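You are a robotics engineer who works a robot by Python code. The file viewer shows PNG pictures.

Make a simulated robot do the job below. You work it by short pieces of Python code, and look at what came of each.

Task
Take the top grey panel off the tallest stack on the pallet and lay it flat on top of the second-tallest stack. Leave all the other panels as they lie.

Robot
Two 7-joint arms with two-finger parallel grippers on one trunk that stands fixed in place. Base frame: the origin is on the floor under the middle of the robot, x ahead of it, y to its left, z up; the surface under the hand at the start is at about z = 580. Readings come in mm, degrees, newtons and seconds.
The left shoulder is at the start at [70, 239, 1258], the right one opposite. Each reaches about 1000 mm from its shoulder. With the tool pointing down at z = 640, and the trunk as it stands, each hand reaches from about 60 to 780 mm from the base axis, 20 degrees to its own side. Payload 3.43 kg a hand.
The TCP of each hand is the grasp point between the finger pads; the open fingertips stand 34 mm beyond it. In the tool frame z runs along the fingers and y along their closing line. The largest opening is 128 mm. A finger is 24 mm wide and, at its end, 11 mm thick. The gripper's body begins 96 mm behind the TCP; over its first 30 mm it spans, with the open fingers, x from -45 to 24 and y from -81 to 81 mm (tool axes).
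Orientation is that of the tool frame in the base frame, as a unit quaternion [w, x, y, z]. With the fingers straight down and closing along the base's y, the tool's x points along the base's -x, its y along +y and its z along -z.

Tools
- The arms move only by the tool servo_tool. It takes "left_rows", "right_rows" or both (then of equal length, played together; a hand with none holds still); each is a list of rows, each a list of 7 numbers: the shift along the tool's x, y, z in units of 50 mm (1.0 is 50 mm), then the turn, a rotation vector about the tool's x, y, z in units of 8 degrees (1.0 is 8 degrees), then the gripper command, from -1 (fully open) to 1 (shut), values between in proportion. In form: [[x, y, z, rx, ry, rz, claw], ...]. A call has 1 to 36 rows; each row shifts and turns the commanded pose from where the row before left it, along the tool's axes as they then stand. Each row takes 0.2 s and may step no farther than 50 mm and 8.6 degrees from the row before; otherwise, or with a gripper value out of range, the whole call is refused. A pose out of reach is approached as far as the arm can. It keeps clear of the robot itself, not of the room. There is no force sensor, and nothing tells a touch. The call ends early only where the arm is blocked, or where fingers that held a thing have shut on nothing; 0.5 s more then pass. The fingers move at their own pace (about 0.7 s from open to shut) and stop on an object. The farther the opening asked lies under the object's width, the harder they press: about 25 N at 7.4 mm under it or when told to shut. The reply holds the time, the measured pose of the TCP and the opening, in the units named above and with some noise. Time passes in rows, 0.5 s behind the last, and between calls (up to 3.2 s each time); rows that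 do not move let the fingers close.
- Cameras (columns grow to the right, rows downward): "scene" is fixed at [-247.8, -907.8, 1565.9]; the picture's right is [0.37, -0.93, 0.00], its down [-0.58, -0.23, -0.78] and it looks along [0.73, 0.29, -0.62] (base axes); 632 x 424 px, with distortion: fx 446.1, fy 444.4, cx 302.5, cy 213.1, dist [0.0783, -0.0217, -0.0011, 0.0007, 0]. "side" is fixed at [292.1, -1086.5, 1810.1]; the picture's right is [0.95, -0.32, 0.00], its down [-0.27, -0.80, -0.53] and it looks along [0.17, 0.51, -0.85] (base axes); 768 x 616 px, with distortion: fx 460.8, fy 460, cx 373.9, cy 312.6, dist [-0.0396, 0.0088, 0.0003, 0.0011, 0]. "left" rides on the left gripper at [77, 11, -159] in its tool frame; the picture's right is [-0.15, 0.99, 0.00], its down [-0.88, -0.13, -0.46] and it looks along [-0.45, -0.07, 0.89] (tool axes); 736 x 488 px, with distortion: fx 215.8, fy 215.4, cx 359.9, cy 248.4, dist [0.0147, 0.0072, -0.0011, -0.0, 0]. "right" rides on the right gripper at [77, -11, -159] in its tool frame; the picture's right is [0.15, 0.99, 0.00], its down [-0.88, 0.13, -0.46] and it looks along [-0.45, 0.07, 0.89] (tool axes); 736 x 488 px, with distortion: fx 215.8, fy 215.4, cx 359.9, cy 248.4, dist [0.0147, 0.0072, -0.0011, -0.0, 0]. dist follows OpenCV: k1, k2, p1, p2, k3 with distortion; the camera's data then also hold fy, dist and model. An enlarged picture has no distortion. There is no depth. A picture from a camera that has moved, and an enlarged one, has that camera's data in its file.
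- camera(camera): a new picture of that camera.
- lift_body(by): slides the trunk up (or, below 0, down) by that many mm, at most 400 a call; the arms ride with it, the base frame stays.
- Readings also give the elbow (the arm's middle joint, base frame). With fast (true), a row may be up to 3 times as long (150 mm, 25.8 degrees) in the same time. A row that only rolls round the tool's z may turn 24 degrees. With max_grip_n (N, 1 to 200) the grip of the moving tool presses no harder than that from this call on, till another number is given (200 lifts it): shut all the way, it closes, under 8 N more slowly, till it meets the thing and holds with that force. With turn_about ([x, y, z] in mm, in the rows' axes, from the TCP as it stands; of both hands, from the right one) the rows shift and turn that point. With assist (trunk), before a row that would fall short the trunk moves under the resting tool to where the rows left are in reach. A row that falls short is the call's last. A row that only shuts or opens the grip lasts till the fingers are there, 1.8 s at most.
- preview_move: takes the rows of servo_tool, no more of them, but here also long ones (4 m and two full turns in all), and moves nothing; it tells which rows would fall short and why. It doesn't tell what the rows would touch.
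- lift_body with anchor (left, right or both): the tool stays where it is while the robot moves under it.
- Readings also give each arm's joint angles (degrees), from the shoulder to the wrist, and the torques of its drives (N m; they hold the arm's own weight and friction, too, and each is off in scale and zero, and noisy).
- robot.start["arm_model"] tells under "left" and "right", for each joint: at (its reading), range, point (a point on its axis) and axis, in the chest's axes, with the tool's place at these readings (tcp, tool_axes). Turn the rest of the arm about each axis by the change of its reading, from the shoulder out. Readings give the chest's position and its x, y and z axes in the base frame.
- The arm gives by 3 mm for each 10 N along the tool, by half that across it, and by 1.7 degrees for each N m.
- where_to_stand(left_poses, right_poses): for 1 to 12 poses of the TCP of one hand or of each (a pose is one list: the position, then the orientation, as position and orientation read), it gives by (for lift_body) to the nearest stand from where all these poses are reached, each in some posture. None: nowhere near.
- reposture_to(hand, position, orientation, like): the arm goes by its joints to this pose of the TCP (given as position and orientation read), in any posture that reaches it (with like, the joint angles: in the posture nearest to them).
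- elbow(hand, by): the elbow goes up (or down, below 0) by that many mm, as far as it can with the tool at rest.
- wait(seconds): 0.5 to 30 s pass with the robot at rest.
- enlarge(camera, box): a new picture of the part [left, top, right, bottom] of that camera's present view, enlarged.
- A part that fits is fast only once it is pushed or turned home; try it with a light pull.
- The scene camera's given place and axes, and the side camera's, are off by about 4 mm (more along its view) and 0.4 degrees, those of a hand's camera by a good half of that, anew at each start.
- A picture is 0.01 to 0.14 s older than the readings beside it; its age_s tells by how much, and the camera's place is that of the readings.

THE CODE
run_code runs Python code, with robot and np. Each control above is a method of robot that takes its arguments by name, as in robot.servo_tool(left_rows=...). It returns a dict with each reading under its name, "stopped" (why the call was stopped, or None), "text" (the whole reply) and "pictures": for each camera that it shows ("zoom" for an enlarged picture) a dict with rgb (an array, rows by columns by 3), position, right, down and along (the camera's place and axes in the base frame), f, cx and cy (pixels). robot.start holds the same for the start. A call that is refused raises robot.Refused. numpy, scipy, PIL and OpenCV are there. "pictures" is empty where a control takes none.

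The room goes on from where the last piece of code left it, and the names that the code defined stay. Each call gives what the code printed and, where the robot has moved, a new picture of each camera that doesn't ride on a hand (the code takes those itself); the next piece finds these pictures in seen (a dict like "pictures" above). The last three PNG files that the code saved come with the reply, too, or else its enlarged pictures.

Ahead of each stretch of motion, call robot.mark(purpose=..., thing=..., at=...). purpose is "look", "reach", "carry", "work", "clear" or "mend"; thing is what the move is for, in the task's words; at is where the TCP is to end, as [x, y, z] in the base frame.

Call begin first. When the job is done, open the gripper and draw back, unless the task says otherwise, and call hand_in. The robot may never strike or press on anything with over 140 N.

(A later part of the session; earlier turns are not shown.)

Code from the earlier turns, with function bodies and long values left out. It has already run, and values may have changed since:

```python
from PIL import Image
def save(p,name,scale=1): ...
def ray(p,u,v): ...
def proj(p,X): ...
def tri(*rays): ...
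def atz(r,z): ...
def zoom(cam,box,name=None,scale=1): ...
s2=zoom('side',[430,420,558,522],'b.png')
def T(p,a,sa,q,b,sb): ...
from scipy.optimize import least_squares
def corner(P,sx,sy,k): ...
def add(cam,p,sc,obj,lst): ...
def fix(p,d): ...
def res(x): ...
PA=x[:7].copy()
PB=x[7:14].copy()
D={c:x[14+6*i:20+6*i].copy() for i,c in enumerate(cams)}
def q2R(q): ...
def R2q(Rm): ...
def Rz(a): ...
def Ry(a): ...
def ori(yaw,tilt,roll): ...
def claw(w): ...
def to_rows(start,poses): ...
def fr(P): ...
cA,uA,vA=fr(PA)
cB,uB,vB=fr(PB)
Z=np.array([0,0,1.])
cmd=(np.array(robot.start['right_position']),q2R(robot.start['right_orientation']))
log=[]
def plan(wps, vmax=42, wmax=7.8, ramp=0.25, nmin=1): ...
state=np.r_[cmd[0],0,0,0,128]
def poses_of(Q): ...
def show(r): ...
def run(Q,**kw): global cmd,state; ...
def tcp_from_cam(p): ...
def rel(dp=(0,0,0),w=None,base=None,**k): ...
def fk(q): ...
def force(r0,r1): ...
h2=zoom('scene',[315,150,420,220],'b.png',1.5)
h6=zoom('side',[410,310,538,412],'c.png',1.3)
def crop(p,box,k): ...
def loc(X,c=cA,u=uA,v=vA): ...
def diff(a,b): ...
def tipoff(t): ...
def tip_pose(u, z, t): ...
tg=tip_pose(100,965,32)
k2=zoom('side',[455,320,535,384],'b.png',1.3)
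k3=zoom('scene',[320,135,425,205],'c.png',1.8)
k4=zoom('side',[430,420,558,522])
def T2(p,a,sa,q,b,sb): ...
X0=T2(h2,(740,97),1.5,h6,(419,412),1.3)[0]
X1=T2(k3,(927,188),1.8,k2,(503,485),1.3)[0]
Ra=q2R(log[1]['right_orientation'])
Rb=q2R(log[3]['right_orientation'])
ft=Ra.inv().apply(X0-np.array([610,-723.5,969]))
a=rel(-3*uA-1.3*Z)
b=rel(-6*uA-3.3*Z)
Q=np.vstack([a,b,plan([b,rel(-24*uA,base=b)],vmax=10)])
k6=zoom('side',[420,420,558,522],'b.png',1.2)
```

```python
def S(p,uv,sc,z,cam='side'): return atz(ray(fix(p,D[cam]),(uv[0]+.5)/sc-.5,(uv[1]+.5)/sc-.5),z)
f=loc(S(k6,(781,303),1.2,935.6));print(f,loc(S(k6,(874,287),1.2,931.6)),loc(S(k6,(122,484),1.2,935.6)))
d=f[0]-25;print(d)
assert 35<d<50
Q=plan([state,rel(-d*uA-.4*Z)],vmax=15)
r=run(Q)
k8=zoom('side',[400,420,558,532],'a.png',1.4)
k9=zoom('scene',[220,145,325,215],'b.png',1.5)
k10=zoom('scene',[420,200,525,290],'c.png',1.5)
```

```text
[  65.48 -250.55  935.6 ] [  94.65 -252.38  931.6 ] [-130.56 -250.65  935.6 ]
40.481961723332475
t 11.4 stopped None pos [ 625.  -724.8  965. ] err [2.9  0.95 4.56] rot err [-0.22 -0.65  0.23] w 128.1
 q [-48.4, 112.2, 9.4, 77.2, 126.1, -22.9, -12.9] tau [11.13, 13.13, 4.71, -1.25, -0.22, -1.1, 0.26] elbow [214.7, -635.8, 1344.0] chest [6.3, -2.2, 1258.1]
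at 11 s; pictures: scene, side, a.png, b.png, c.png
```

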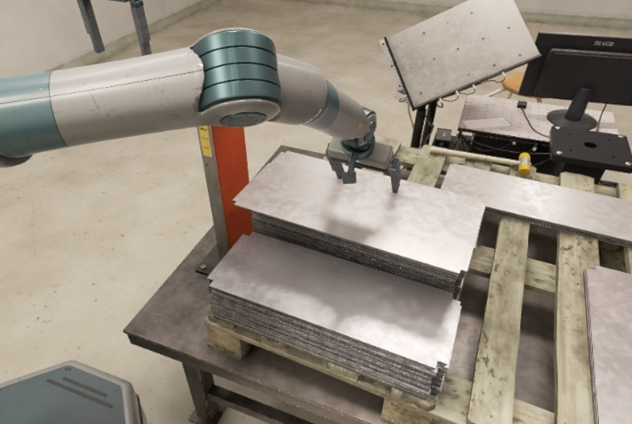

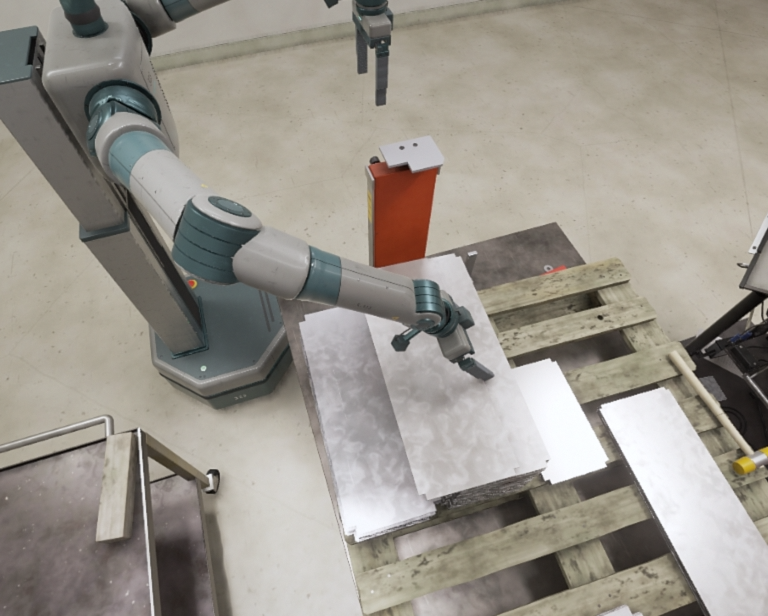

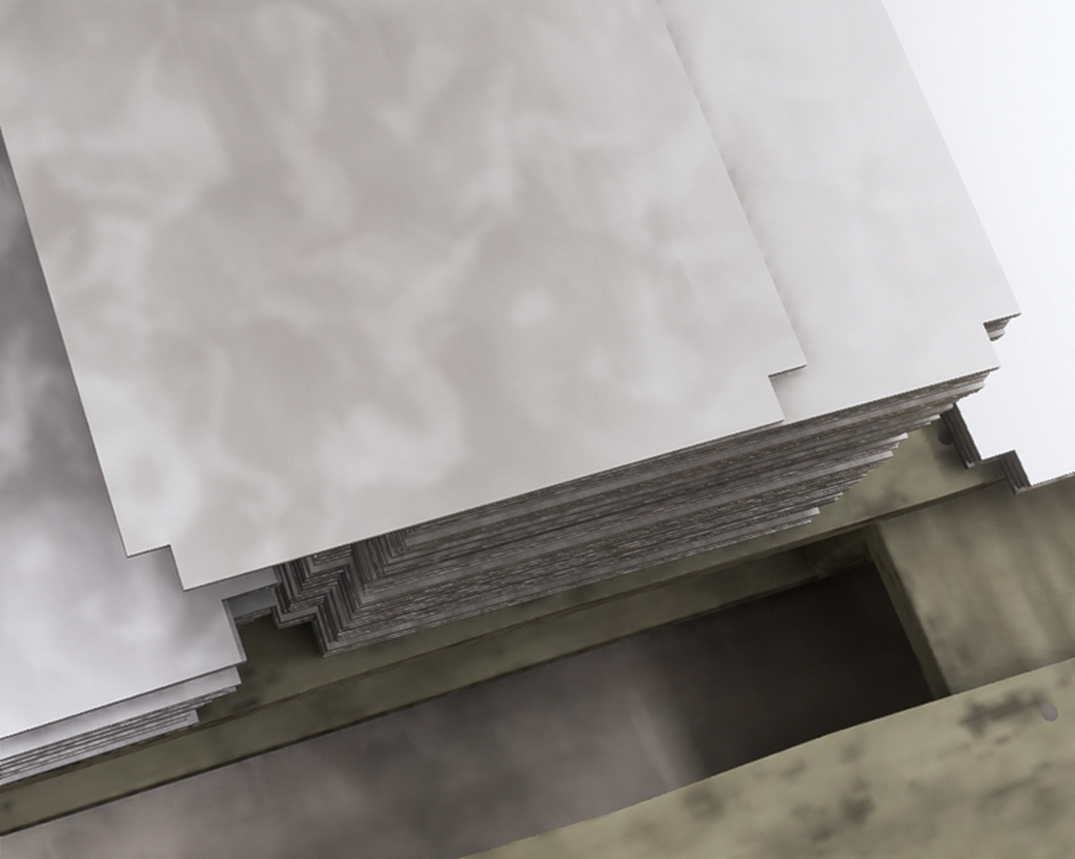

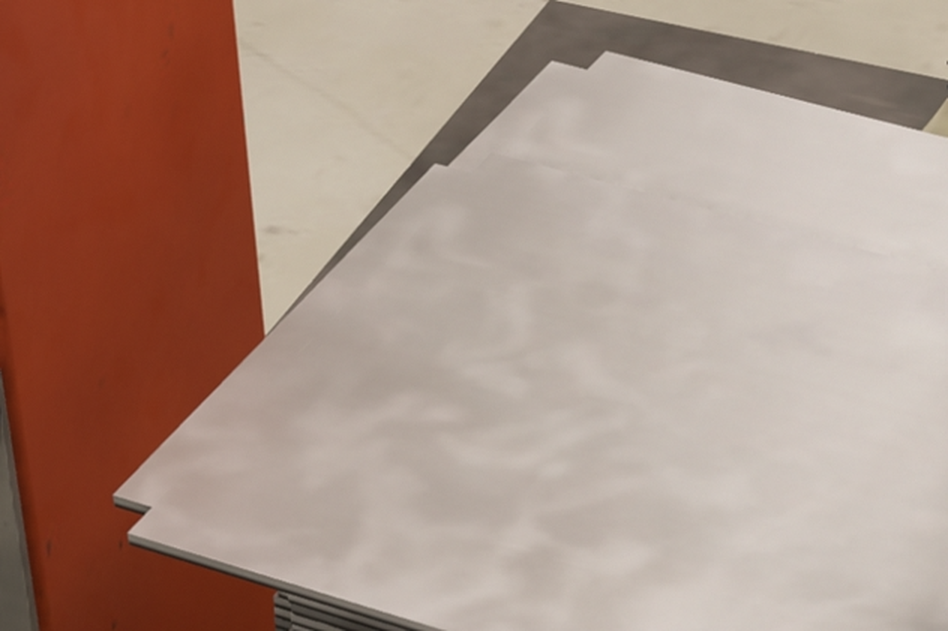

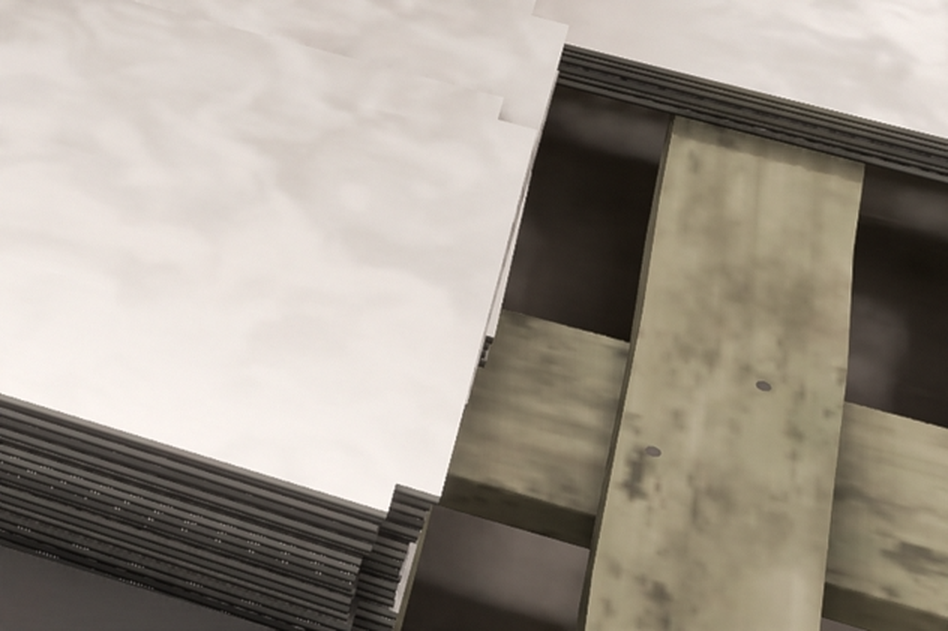

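```python
def fitpanel(ob,P0,zfix=None):
    def f(x):
        P=np.r_[x,P0[4:]];r=[]
        for cam,p,sc,key,uv in ob: r+=list(proj(fix(p,D[cam]),corner(P,*key))[0]-((np.array(uv)+.5)/sc-.5))
        if zfix is not None:r.append((x[2]-zfix)*10)
        return r
    s=least_squares(f,P0[:4]);print('fit',s.x,'rms',np.sqrt(np.mean(s.fun**2)));return np.r_[s.x,P0[4:]]
P1=fitpanel([('side',k8,1.4,(-1,-1,'L'),(127,556)),('side',k8,1.4,(-1,-1,'S'),(184,589)),('side',k8,1.4,(1,-1,'L'),(806,365)),('side',k8,1.4,(1,-1,'I'),(769,375)),('scene',k9,1.5,(-1,1,'L'),(128,533)),('scene',k9,1.5,(-1,1,'S'),(113,496)),('scene',k9,1.5,(1,1,'S'),(435,163)),('scene',k10,1.5,(-1,-1,'L'),(387,513)),('scene',k10,1.5,(1,-1,'L'),(503,98))],PA)
c1,u1,v1=fr(P1);print(loc(c1));print('2nd far',loc(S(k8,(1020,314),1.4,931.6)),loc(S(k9,(606,51),1.5,931.6,'scene')))
OFF=np.array([-1.5,1.2,2.2])  # measured minus my commanded
def W(c,u,du,z,yaw,t,roll,w): p=c+u*du;p[2]=z;return np.r_[p-OFF,yaw,t,roll,w]
pre=W(c1,u1,-98-34-18,934,P1[3],90,90,44)
a=rel(Z*10+uA*3)
wps=[a,W(c1,u1,75,1000,P1[3],38,10,120),W(c1,u1,-40,1015,P1[3],62,50,80),W(c1,u1,-140,985,P1[3],82,80,50),pre]
Q=np.vstack([a,plan(wps,vmax=45,wmax=8.2)])
def clear(Q):
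    for q in Q:
        Rm=ori(*q[3:6]);w=q[6]/2+17
        pts=[[sx*12,sy*w,zz] for sx in(-1,1) for sy in(-1,1) for zz in(34,0,-40,-96)]+[[sx,sy*81,zz] for sx in(-45,24) for sy in(-1,1) for zz in(-96,-150)]+[[100,sy*25-11,-150] for sy in(-1,1)]
        X=Rm.apply(pts)+q[:3]+OFF;uu=(X-c1)@u1
        dist=np.hypot(np.maximum(-98-uu,0),np.maximum(X[:,2]-936,0))
        print(q,round(dist.min()),round(X[:,2].min()))
clear(Q)
g=W(c1,u1,-98+60-34,934,P1[3],90,90,44)
rest=[g,rel(Z*15,base=g),W(cB,uB,-142,945,PB[3],90,90,0),W(cB,uB,-142,821,PB[3],90,90,0),W(cB,uB,-215,821,PB[3],90,90,20),W(cB,uB,-130,835,PB[3],90,90,20)]
print(len(Q),robot.preview_move(right_rows=to_rows(cmd,poses_of(np.vstack([Q,rest]))))['text'])
```

```text
fit [ 529.02 -718.52  934.66   -3.74] rms 0.7656544385596854
[-71.32   0.55 934.66]
2nd far [  92.81 -252.29  931.6 ] [ 94.76 251.8  931.6 ]
[ 625.09 -725.96  970.44   -4.1    32.      0.    128.  ] 1 937
[ 620.6  -725.65  978.71   -3.98   33.48    2.47  126.11] 8 944
[ 608.84 -724.85  995.76   -3.75   37.05    8.42  121.35] 21 957
[ 592.8  -723.78 1001.59   -3.74   41.15   15.28  115.24] 22 958
[ 574.71 -722.59 1005.66   -3.74   45.21   22.15  108.62] 21 957
[ 555.08 -721.31 1008.79   -3.74   49.26   29.02  101.67] 20 956
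[ 534.44 -719.97 1011.     -3.74   53.34   35.88   94.54] 19 955
[ 513.29 -718.59 1012.32   -3.74   57.47   42.71   87.43] 18 954
[ 492.19 -717.22 1012.8    -3.74   61.68   49.49   80.51] 18 954
[ 468.95 -715.7  1011.39   -3.74   65.95   56.23   73.5 ] 17 953
[ 442.76 -713.99 1006.89   -3.74   70.27   62.94   66.21] 14 950
[ 417.76 -712.36  999.58   -3.74   74.67   69.6    59.19] 11 946
[ 398.16 -711.08  989.74   -3.74   79.21   76.16   53.03] 11 927
[ 387.37 -710.37  974.84   -3.74   83.95   82.57   48.23] 16 904
[ 381.96 -710.02  945.49   -3.74   88.21   87.85   45.09] 18 869
[ 380.84 -709.94  931.8    -3.74   90.     90.     44.  ] 18 853
16 every row is in reach
at 11 s; pictures: scene, side
```

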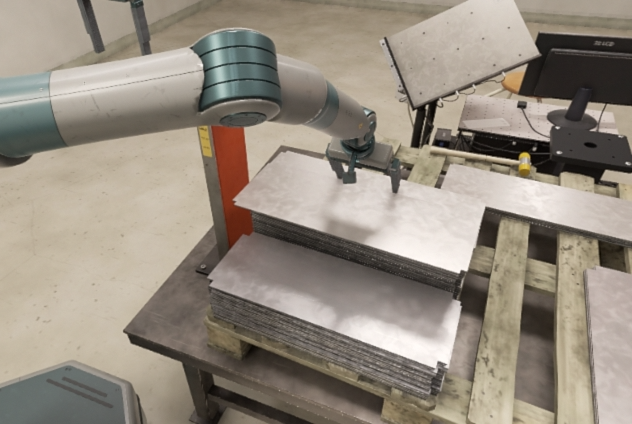

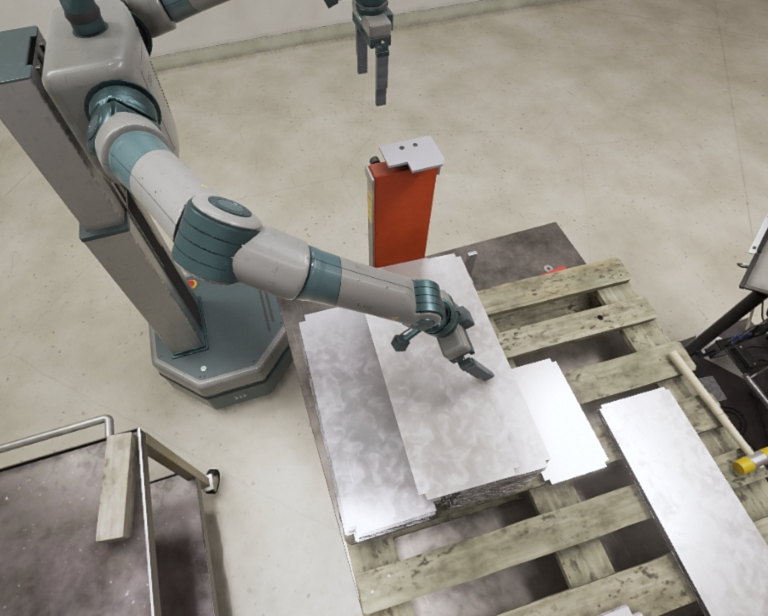

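```python
wps=[a,W(c1,u1,75,1005,P1[3],38,10,118),W(c1,u1,-40,1024,P1[3],62,50,76),W(c1,u1,-146,992,P1[3],82,80,48),pre]
Q=np.vstack([a,plan(wps,vmax=45,wmax=8.2)])
robot.mark(purpose='reach',thing='top grey panel of the tallest stack',at=[float(x) for x in g[:3]+OFF])
r=run(Q)
m1=zoom('right',[260,160,460,300],'a.png',1.5)
m2=zoom('side',[330,350,458,452],'b.png',1.2)
m3=zoom('scene',[250,200,390,294],'c.png',1.6)
```

```text
t 16.5 stopped None pos [ 380.1 -707.   934.8] err [-0.74  2.94  3.  ] rot err [-0.   -0.11 -0.39] w 44.1
 q [60.4, 97.6, -131.2, 97.9, 90.0, 70.9, 86.2] tau [0.05, 11.71, 4.81, 0.11, -0.34, 0.9, 0.19] elbow [30.0, -666.9, 1255.8] chest [3.6, -3.8, 1258.5]
at 16 s; pictures: scene, side, a.png, b.png, c.png
```

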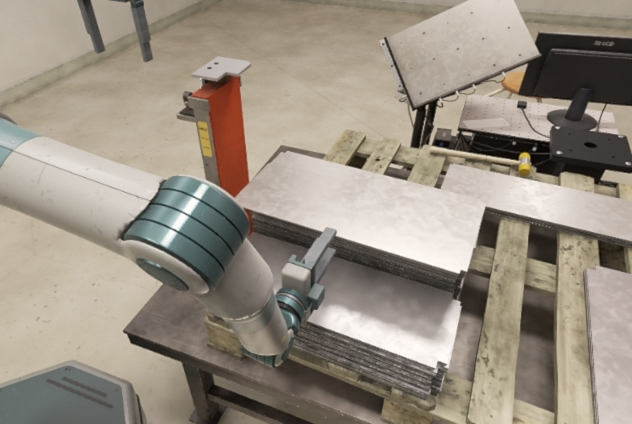

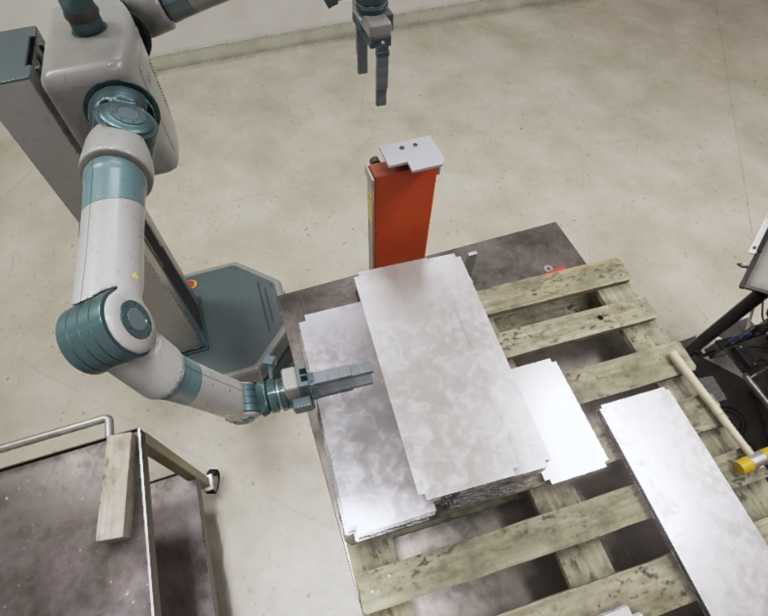

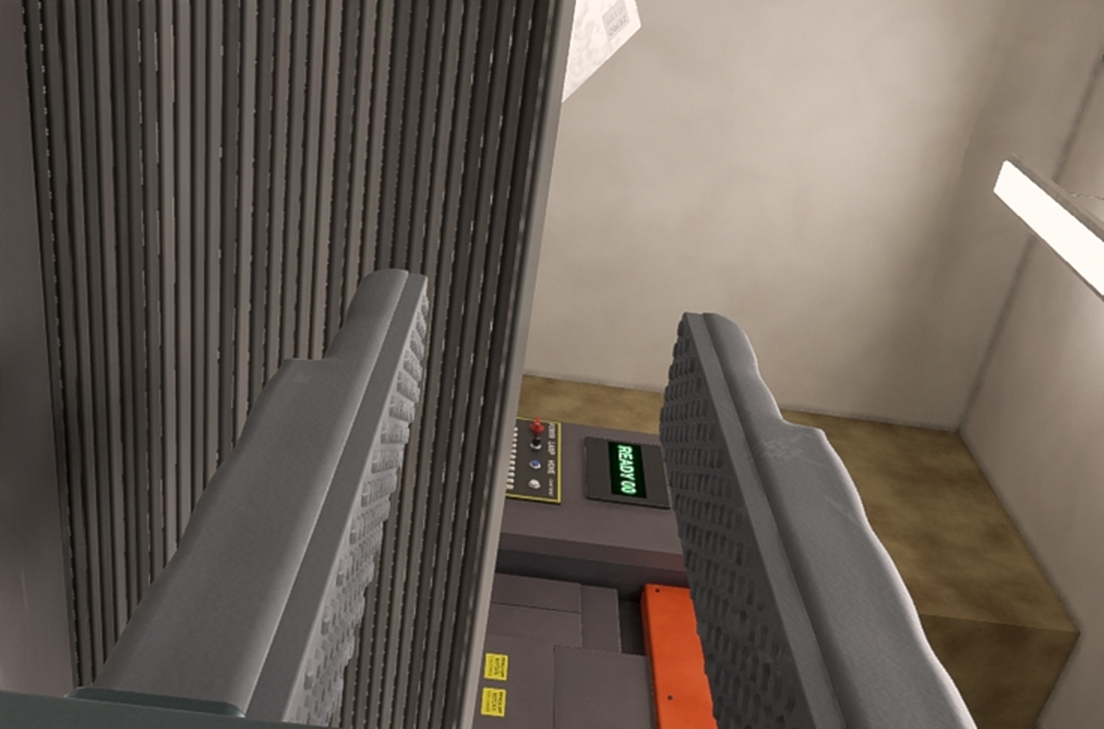

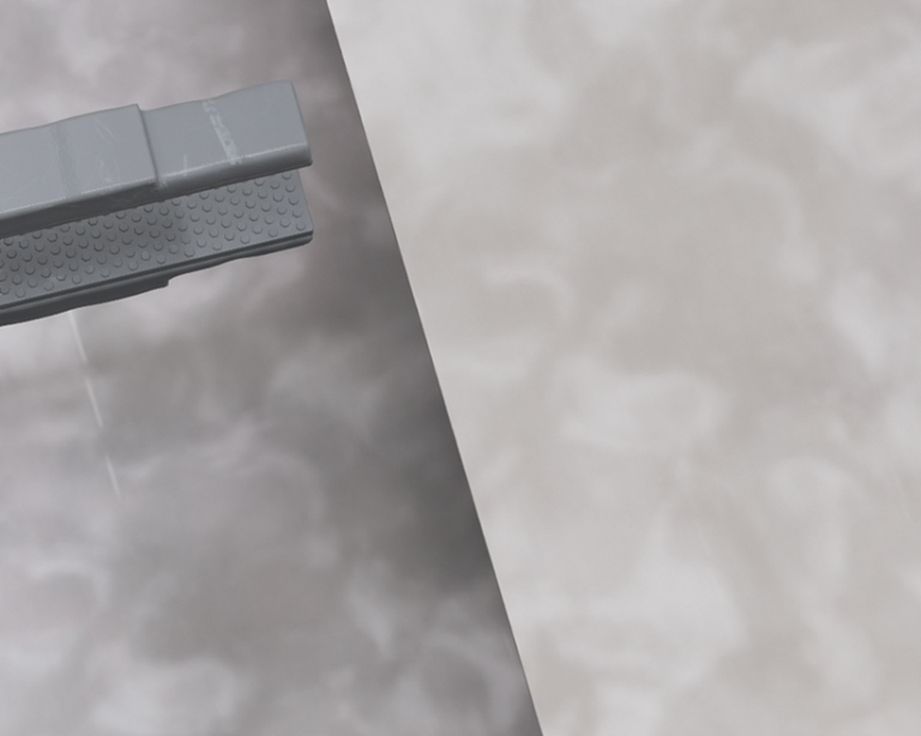

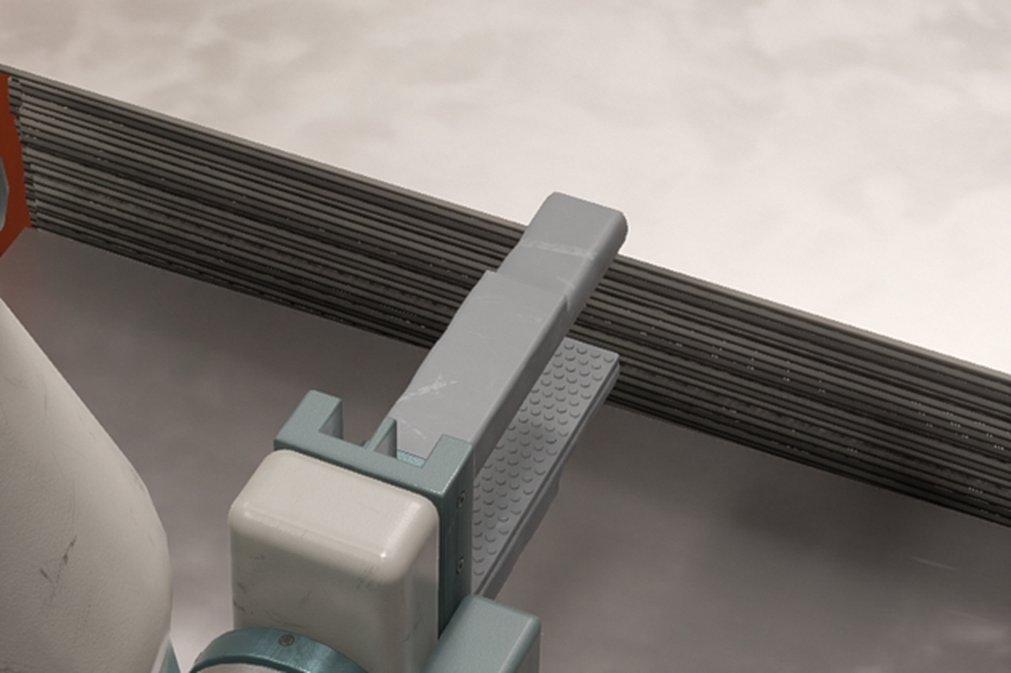

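```python
X,e_=T2(m3,(618,354),1.6,m2,(312,230),1.2);print(loc(X,c1,u1,v1),e_)
print(loc(S(m2,(400,250),1.2,934),c1,u1,v1))
def atu(r,c,u,du): o,d=r;return o+d*((c-o)@u+du)/(d@u)
for uv,du in [((428,277),-116),((683,313),-116),((535,295),-98),((521,295),-98),((576,0),-98),((473,728),-98)]: print(loc(atu(ray(m1,uv[0]/1.5,uv[1]/1.5),c1,u1,du),c1,u1,v1))
for uv in [(22,0),(75,690)]: print('B far edge',loc(atu(ray(m1,uv[0]/1.5,uv[1]/1.5),cB,uB,98),cB,uB,vB))
m4=zoom('right',[300,150,420,230],'a.png',1.5)
save(robot.camera(camera='right')['pictures']['right'],'b.png',1.6)
m5=zoom('left',[0,60,160,200],'c.png',1.4)
```

```text
[-119.74   -9.18  915.9 ] 0.07431308742494032
[-98.97 -29.14 934.  ]
[-116.     13.9   911.71]
[-116.     13.84  957.84]
[-98.     7.1  931.63]
[-98.     6.7  928.92]
[-98.    61.28 931.22]
[ -98.   -103.12  932.02]
B far edge [ 98.    46.93 815.45]
B far edge [  98.   -145.61  815.8 ]
at 16 s; pictures: a.png, b.png, c.png
```

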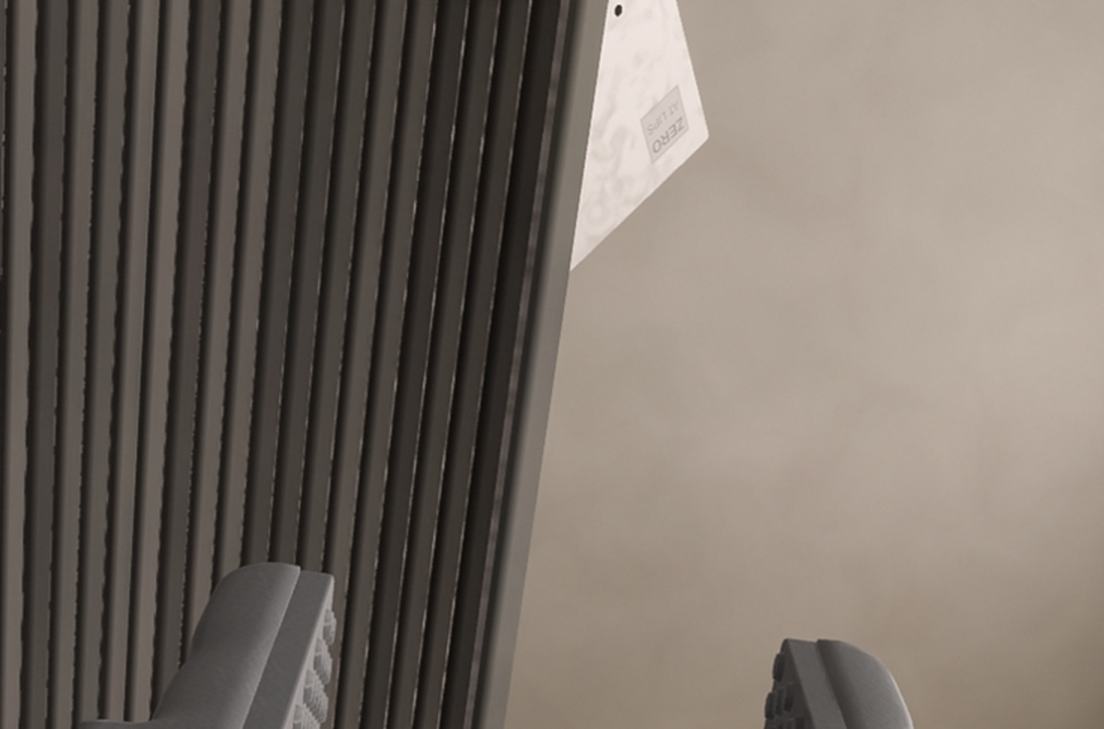

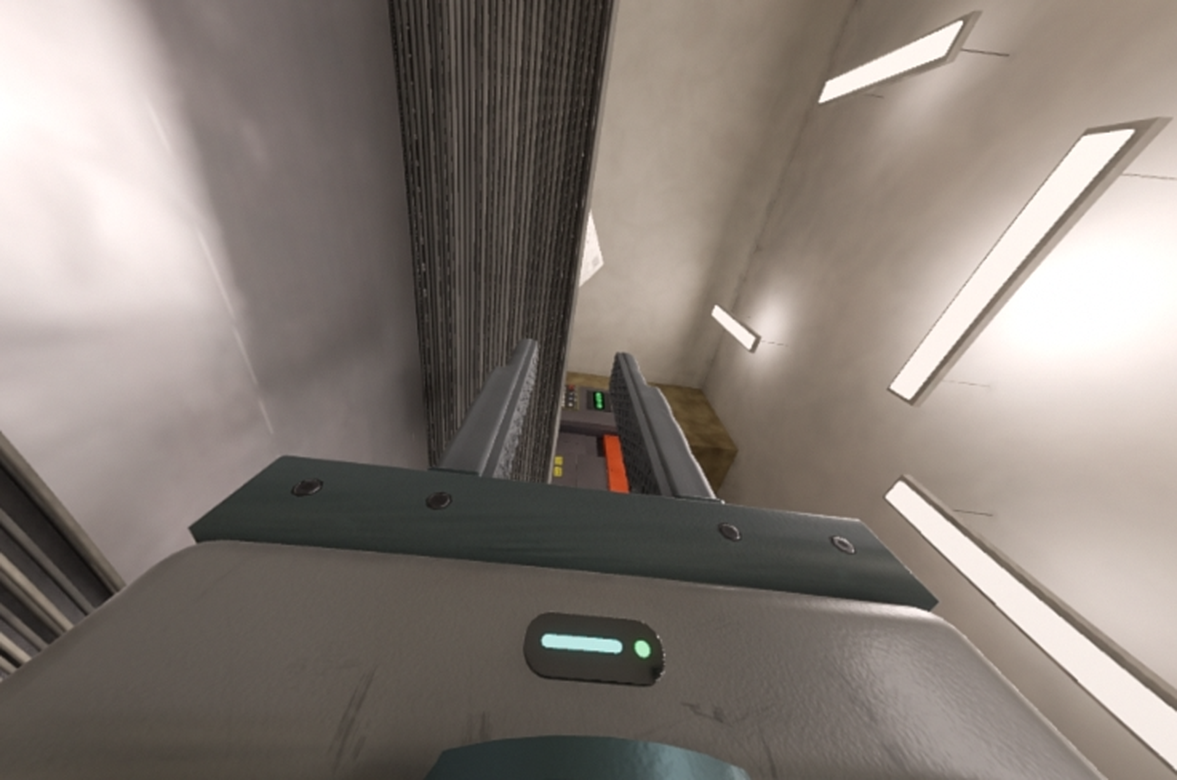

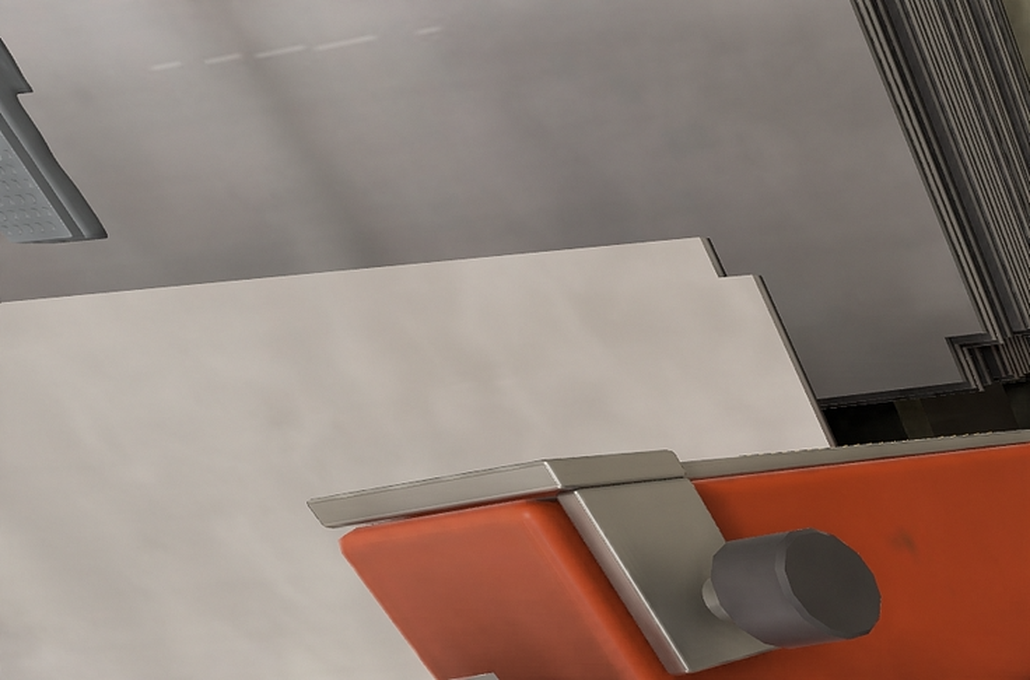

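```python
g=rel(81*u1-2.5*v1-4*Z,w=20,yaw=P1[3]+.2)
Q=np.vstack([plan([state,rel(30*u1-2*v1-3.5*Z,w=38),g],vmax=26),rel(w=0,base=g)])
r=run(Q)
n1=zoom('right',[260,160,460,300],'a.png',1.5)
n2=zoom('side',[350,340,478,442],'b.png',1.2)
n3=zoom('side',[400,420,558,532],'c.png',1.4)
```

```text
t 18.3 stopped None pos [ 459.9 -716.5  930.1] err [-1.61  1.22  2.3 ] rot err [-0.01 -0.23 -0.25] w 4.3
 q [62.0, 91.5, -125.8, 91.8, 93.6, 64.3, 87.4] tau [2.77, 11.4, 6.29, -0.47, -0.22, 0.4, 0.18] elbow [72.4, -670.4, 1235.8] chest [3.8, -3.5, 1258.5]
at 18 s; pictures: scene, side, a.png, b.png, c.png
```

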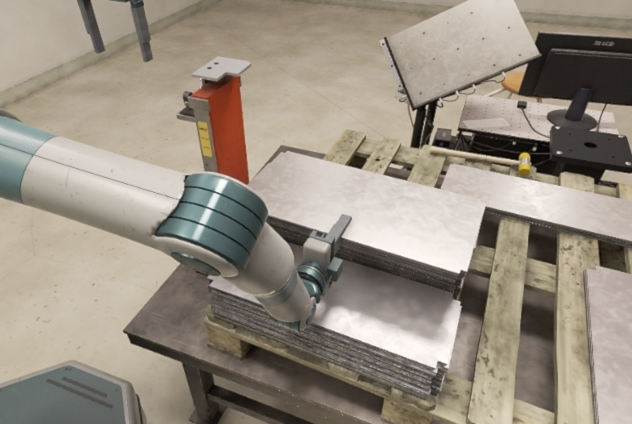

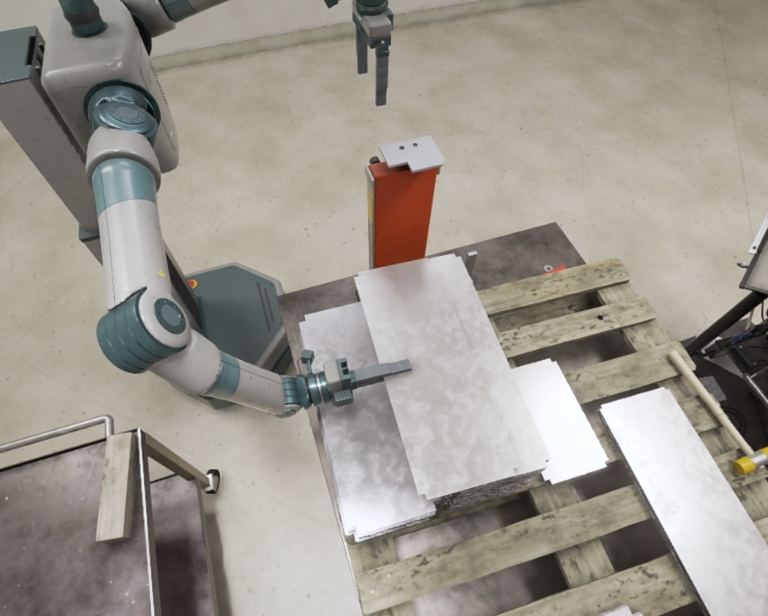

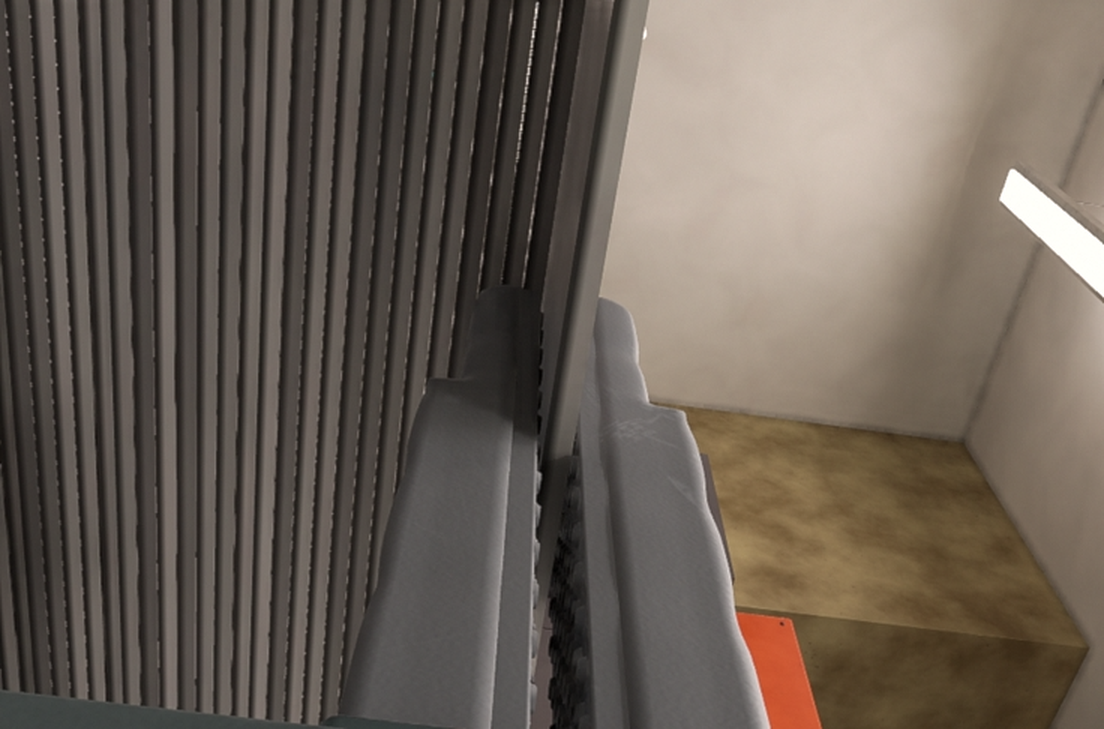

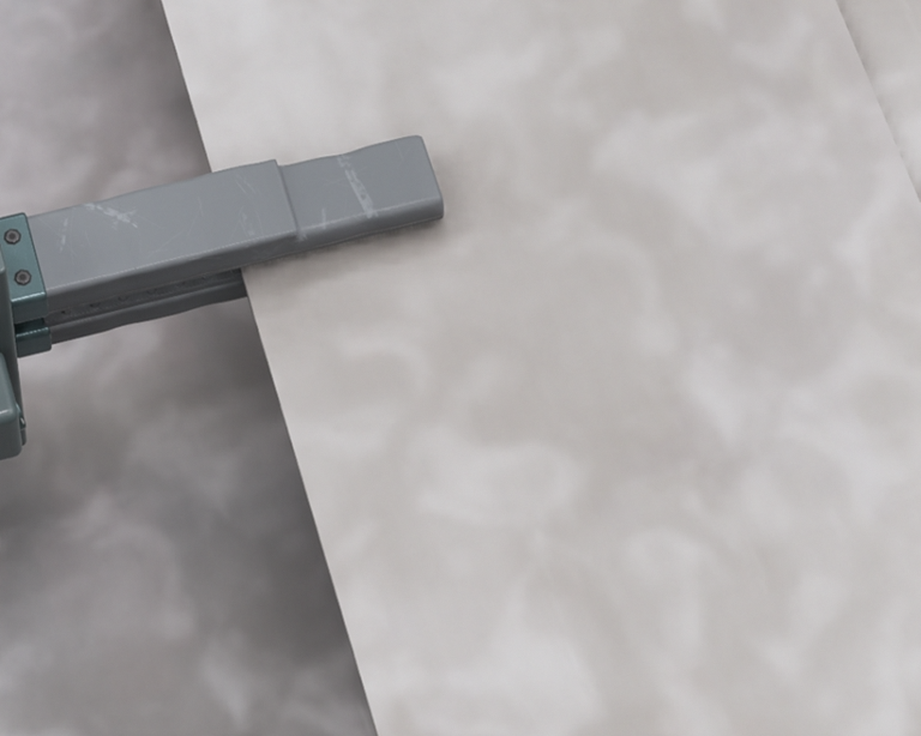

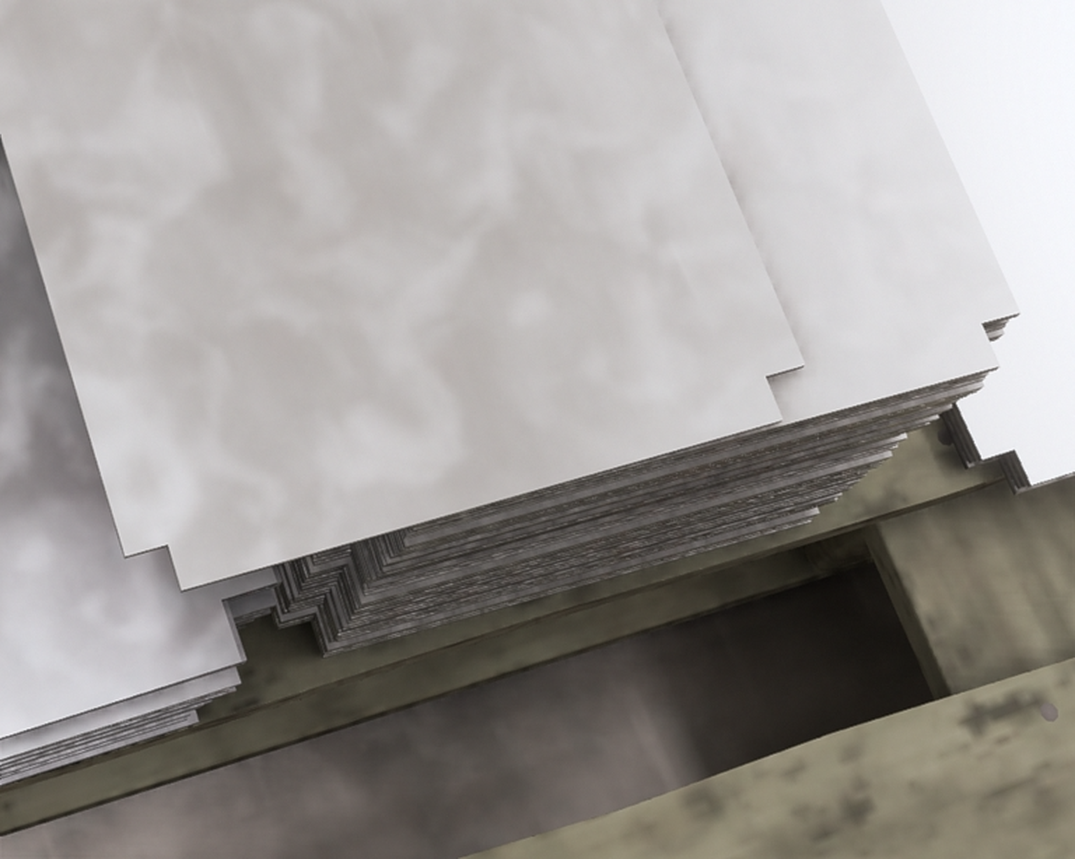

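```python
s_g=state.copy()
dy=PB[3]-P1[3]
pp=cB-71*uB+Rz(dy).apply(s_g[:3]-c1);pp[2]=s_g[2]-112
place=np.r_[pp,s_g[3]+dy,90,90,0];print(place)
robot.mark(purpose='carry',thing='top grey panel',at=[float(x) for x in pp+OFF])
Q=plan([state,rel(10*Z-1*u1,tilt=90.7),rel(24*Z-12*u1,tilt=91)],vmax=12)
r=run(Q)
o1=zoom('right',[260,100,460,300],'a.png',1.5)
o2=zoom('scene',[420,185,525,290],'b.png',1.5)
o3=zoom('side',[400,420,558,532],'c.png',1.4)
```

```text
[ 244.85 -716.55  815.8    -2.16   90.     90.      0.  ]
t 21.4 stopped None pos [ 449.7 -713.6  956. ] err [0.17 3.34 4.2 ] rot err [ 0.21  0.13 -0.18] w 4.3
 q [62.5, 95.8, -123.4, 95.9, 91.5, 62.0, 86.7] tau [7.16, 14.63, 12.53, -0.07, -0.55, 4.16, 0.19] elbow [46.7, -665.8, 1248.1] chest [3.7, -5.1, 1258.3]
at 21 s; pictures: scene, side, a.png, b.png, c.png
```

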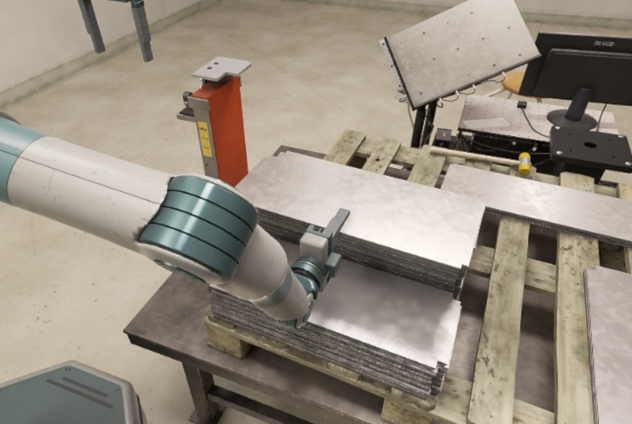

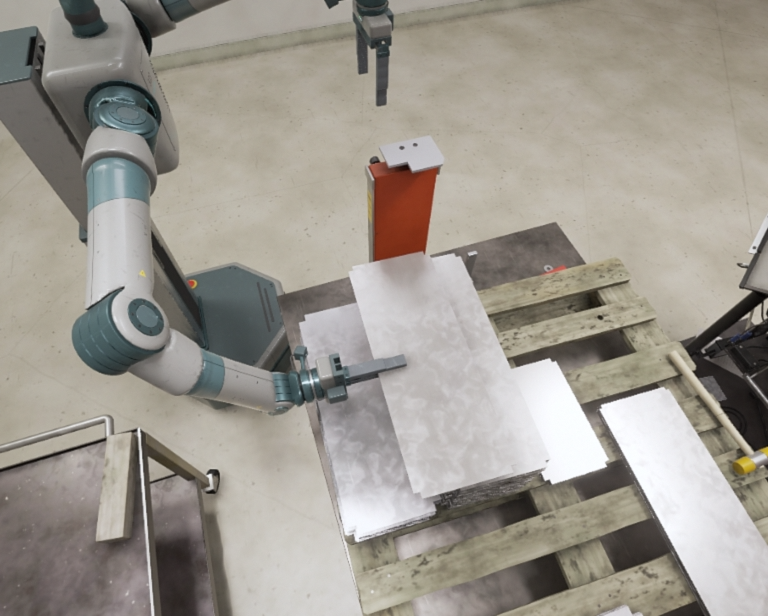

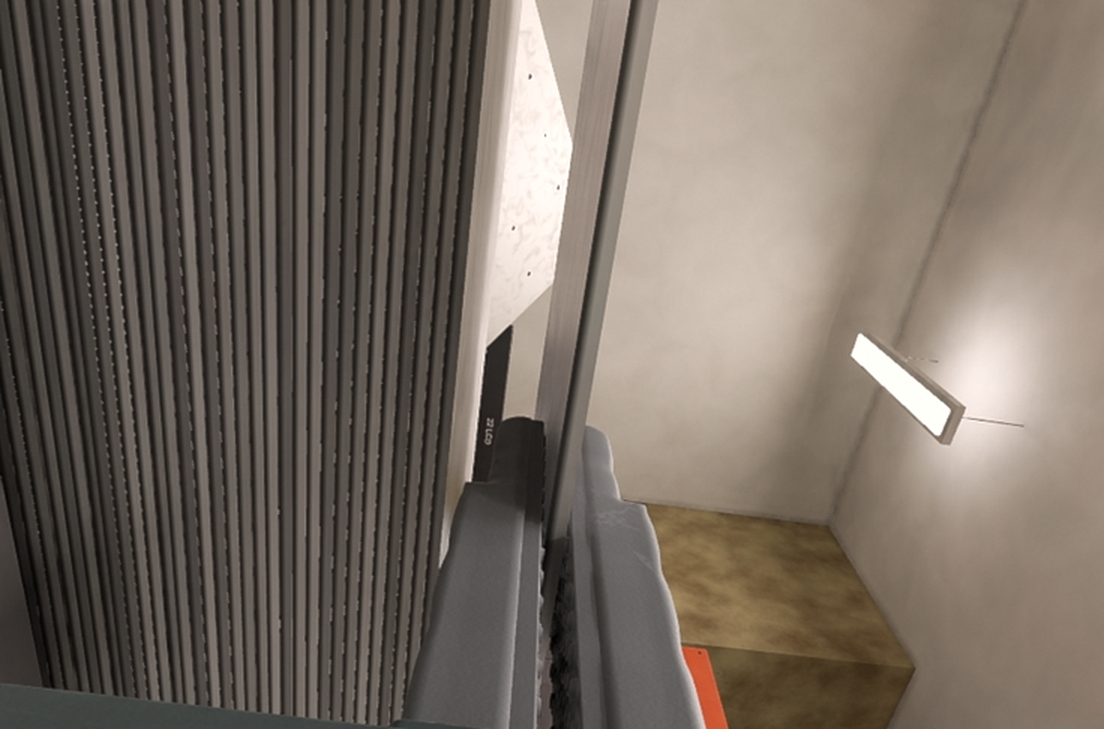

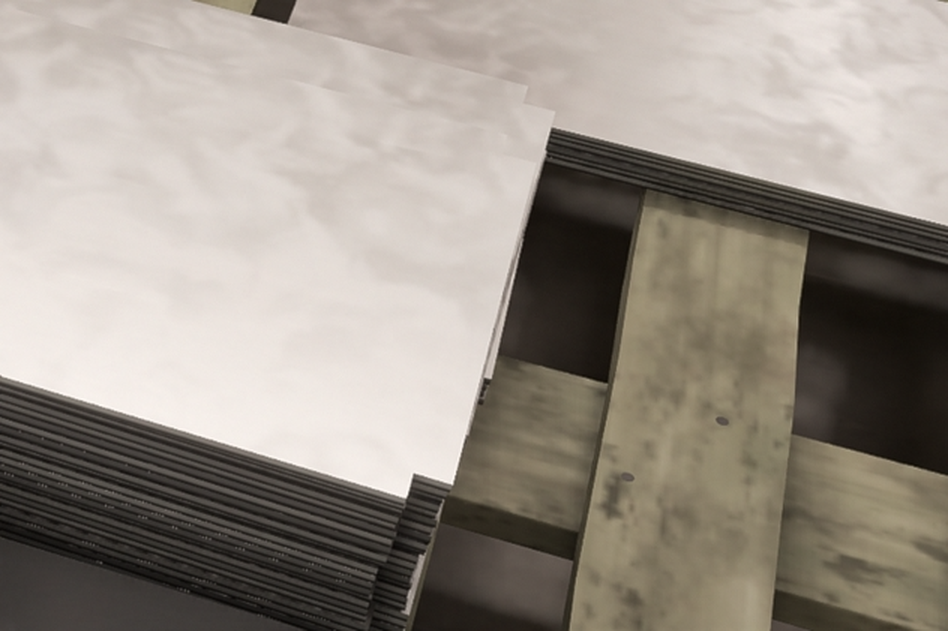

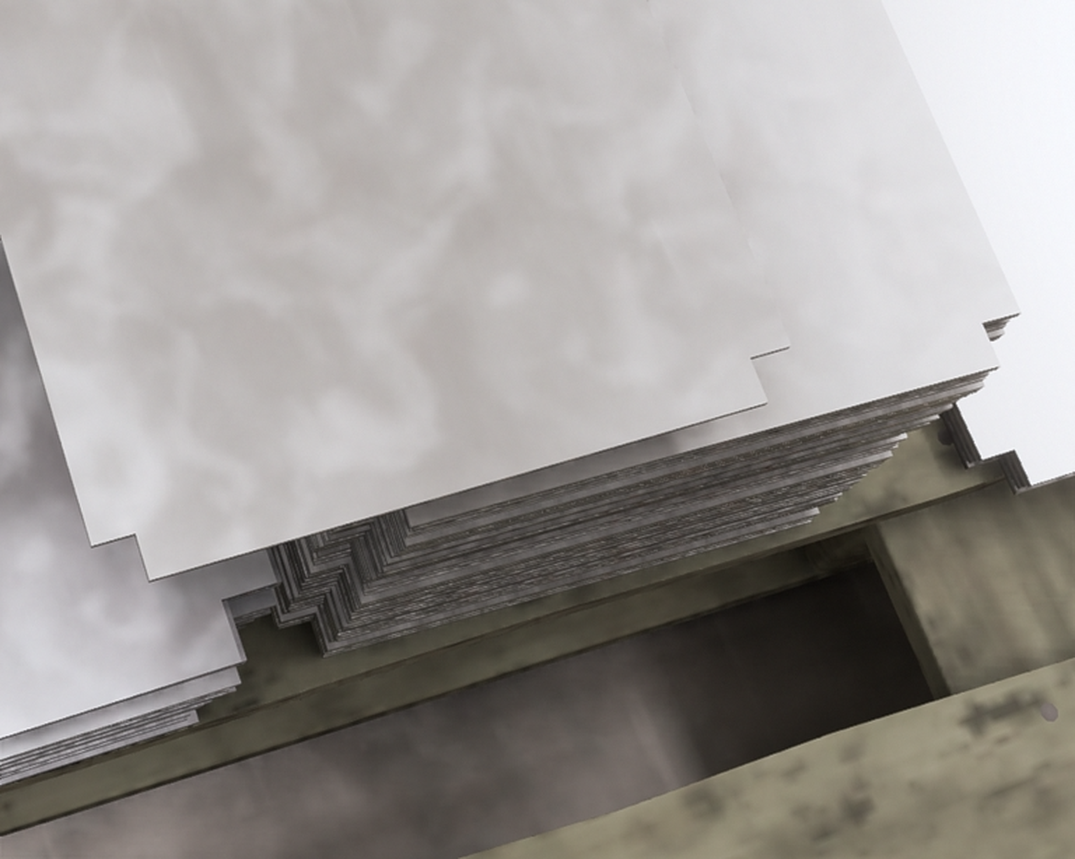

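```python
hov=rel(Z*10,base=place,tilt=90.5)
wps=[state,rel(-140*u1+22*Z-6*v1,base=s_g,tilt=91,yaw=s_g[3]+.7*dy),rel(Z*85+12*uB,base=place,tilt=90.8),hov]
Q=plan(wps,vmax=30);print(Q)
print(robot.preview_move(right_rows=to_rows(cmd,poses_of(np.vstack([Q,place,rel(-72*uB,base=place)]))))['text'])
r=run(Q)
o4=zoom('right',[260,100,460,300],'a.png',1.5)
o5=zoom('side',[295,465,453,577],'b.png',1.4)
o6=zoom('side',[250,285,408,397],'c.png',1.4)
```

```text
[[ 439.82 -716.54  951.79   -3.46   91.     90.      0.  ]
 [ 416.22 -715.75  951.7    -3.27   91.     90.      0.  ]
 [ 388.45 -715.1   951.42   -3.06   91.     90.      0.  ]
 [ 360.67 -714.73  950.94   -2.85   91.     90.      0.  ]
 [ 332.9  -714.59  950.2    -2.65   91.     90.      0.  ]
 [ 305.65 -714.85  946.07   -2.47   90.99   90.      0.  ]
 [ 281.92 -715.86  931.84   -2.3    90.93   90.      0.  ]
 [ 262.75 -716.85  911.89   -2.18   90.85   90.      0.  ]
 [ 252.45 -717.04  886.28   -2.16   90.74   90.      0.  ]
 [ 247.09 -716.93  859.03   -2.16   90.63   90.      0.  ]
 [ 245.04 -716.69  835.52   -2.16   90.54   90.      0.  ]
 [ 244.85 -716.55  825.8    -2.16   90.5    90.      0.  ]]
every row is in reach
t 24.3 stopped None pos [ 243.8 -716.1  829.3] err [-1.05  0.45  3.5 ] rot err [-0.05 -0.13 -0.3 ] w 4.3
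 q [13.4, 80.2, -116.9, 79.0, 97.5, 103.6, 92.5] tau [2.15, 29.12, 1.96, -1.3, -0.02, 4.24, 0.13] elbow [77.1, -653.5, 1155.5] chest [4.5, -4.2, 1257.7]
at 24 s; pictures: scene, side, a.png, b.png, c.png
```

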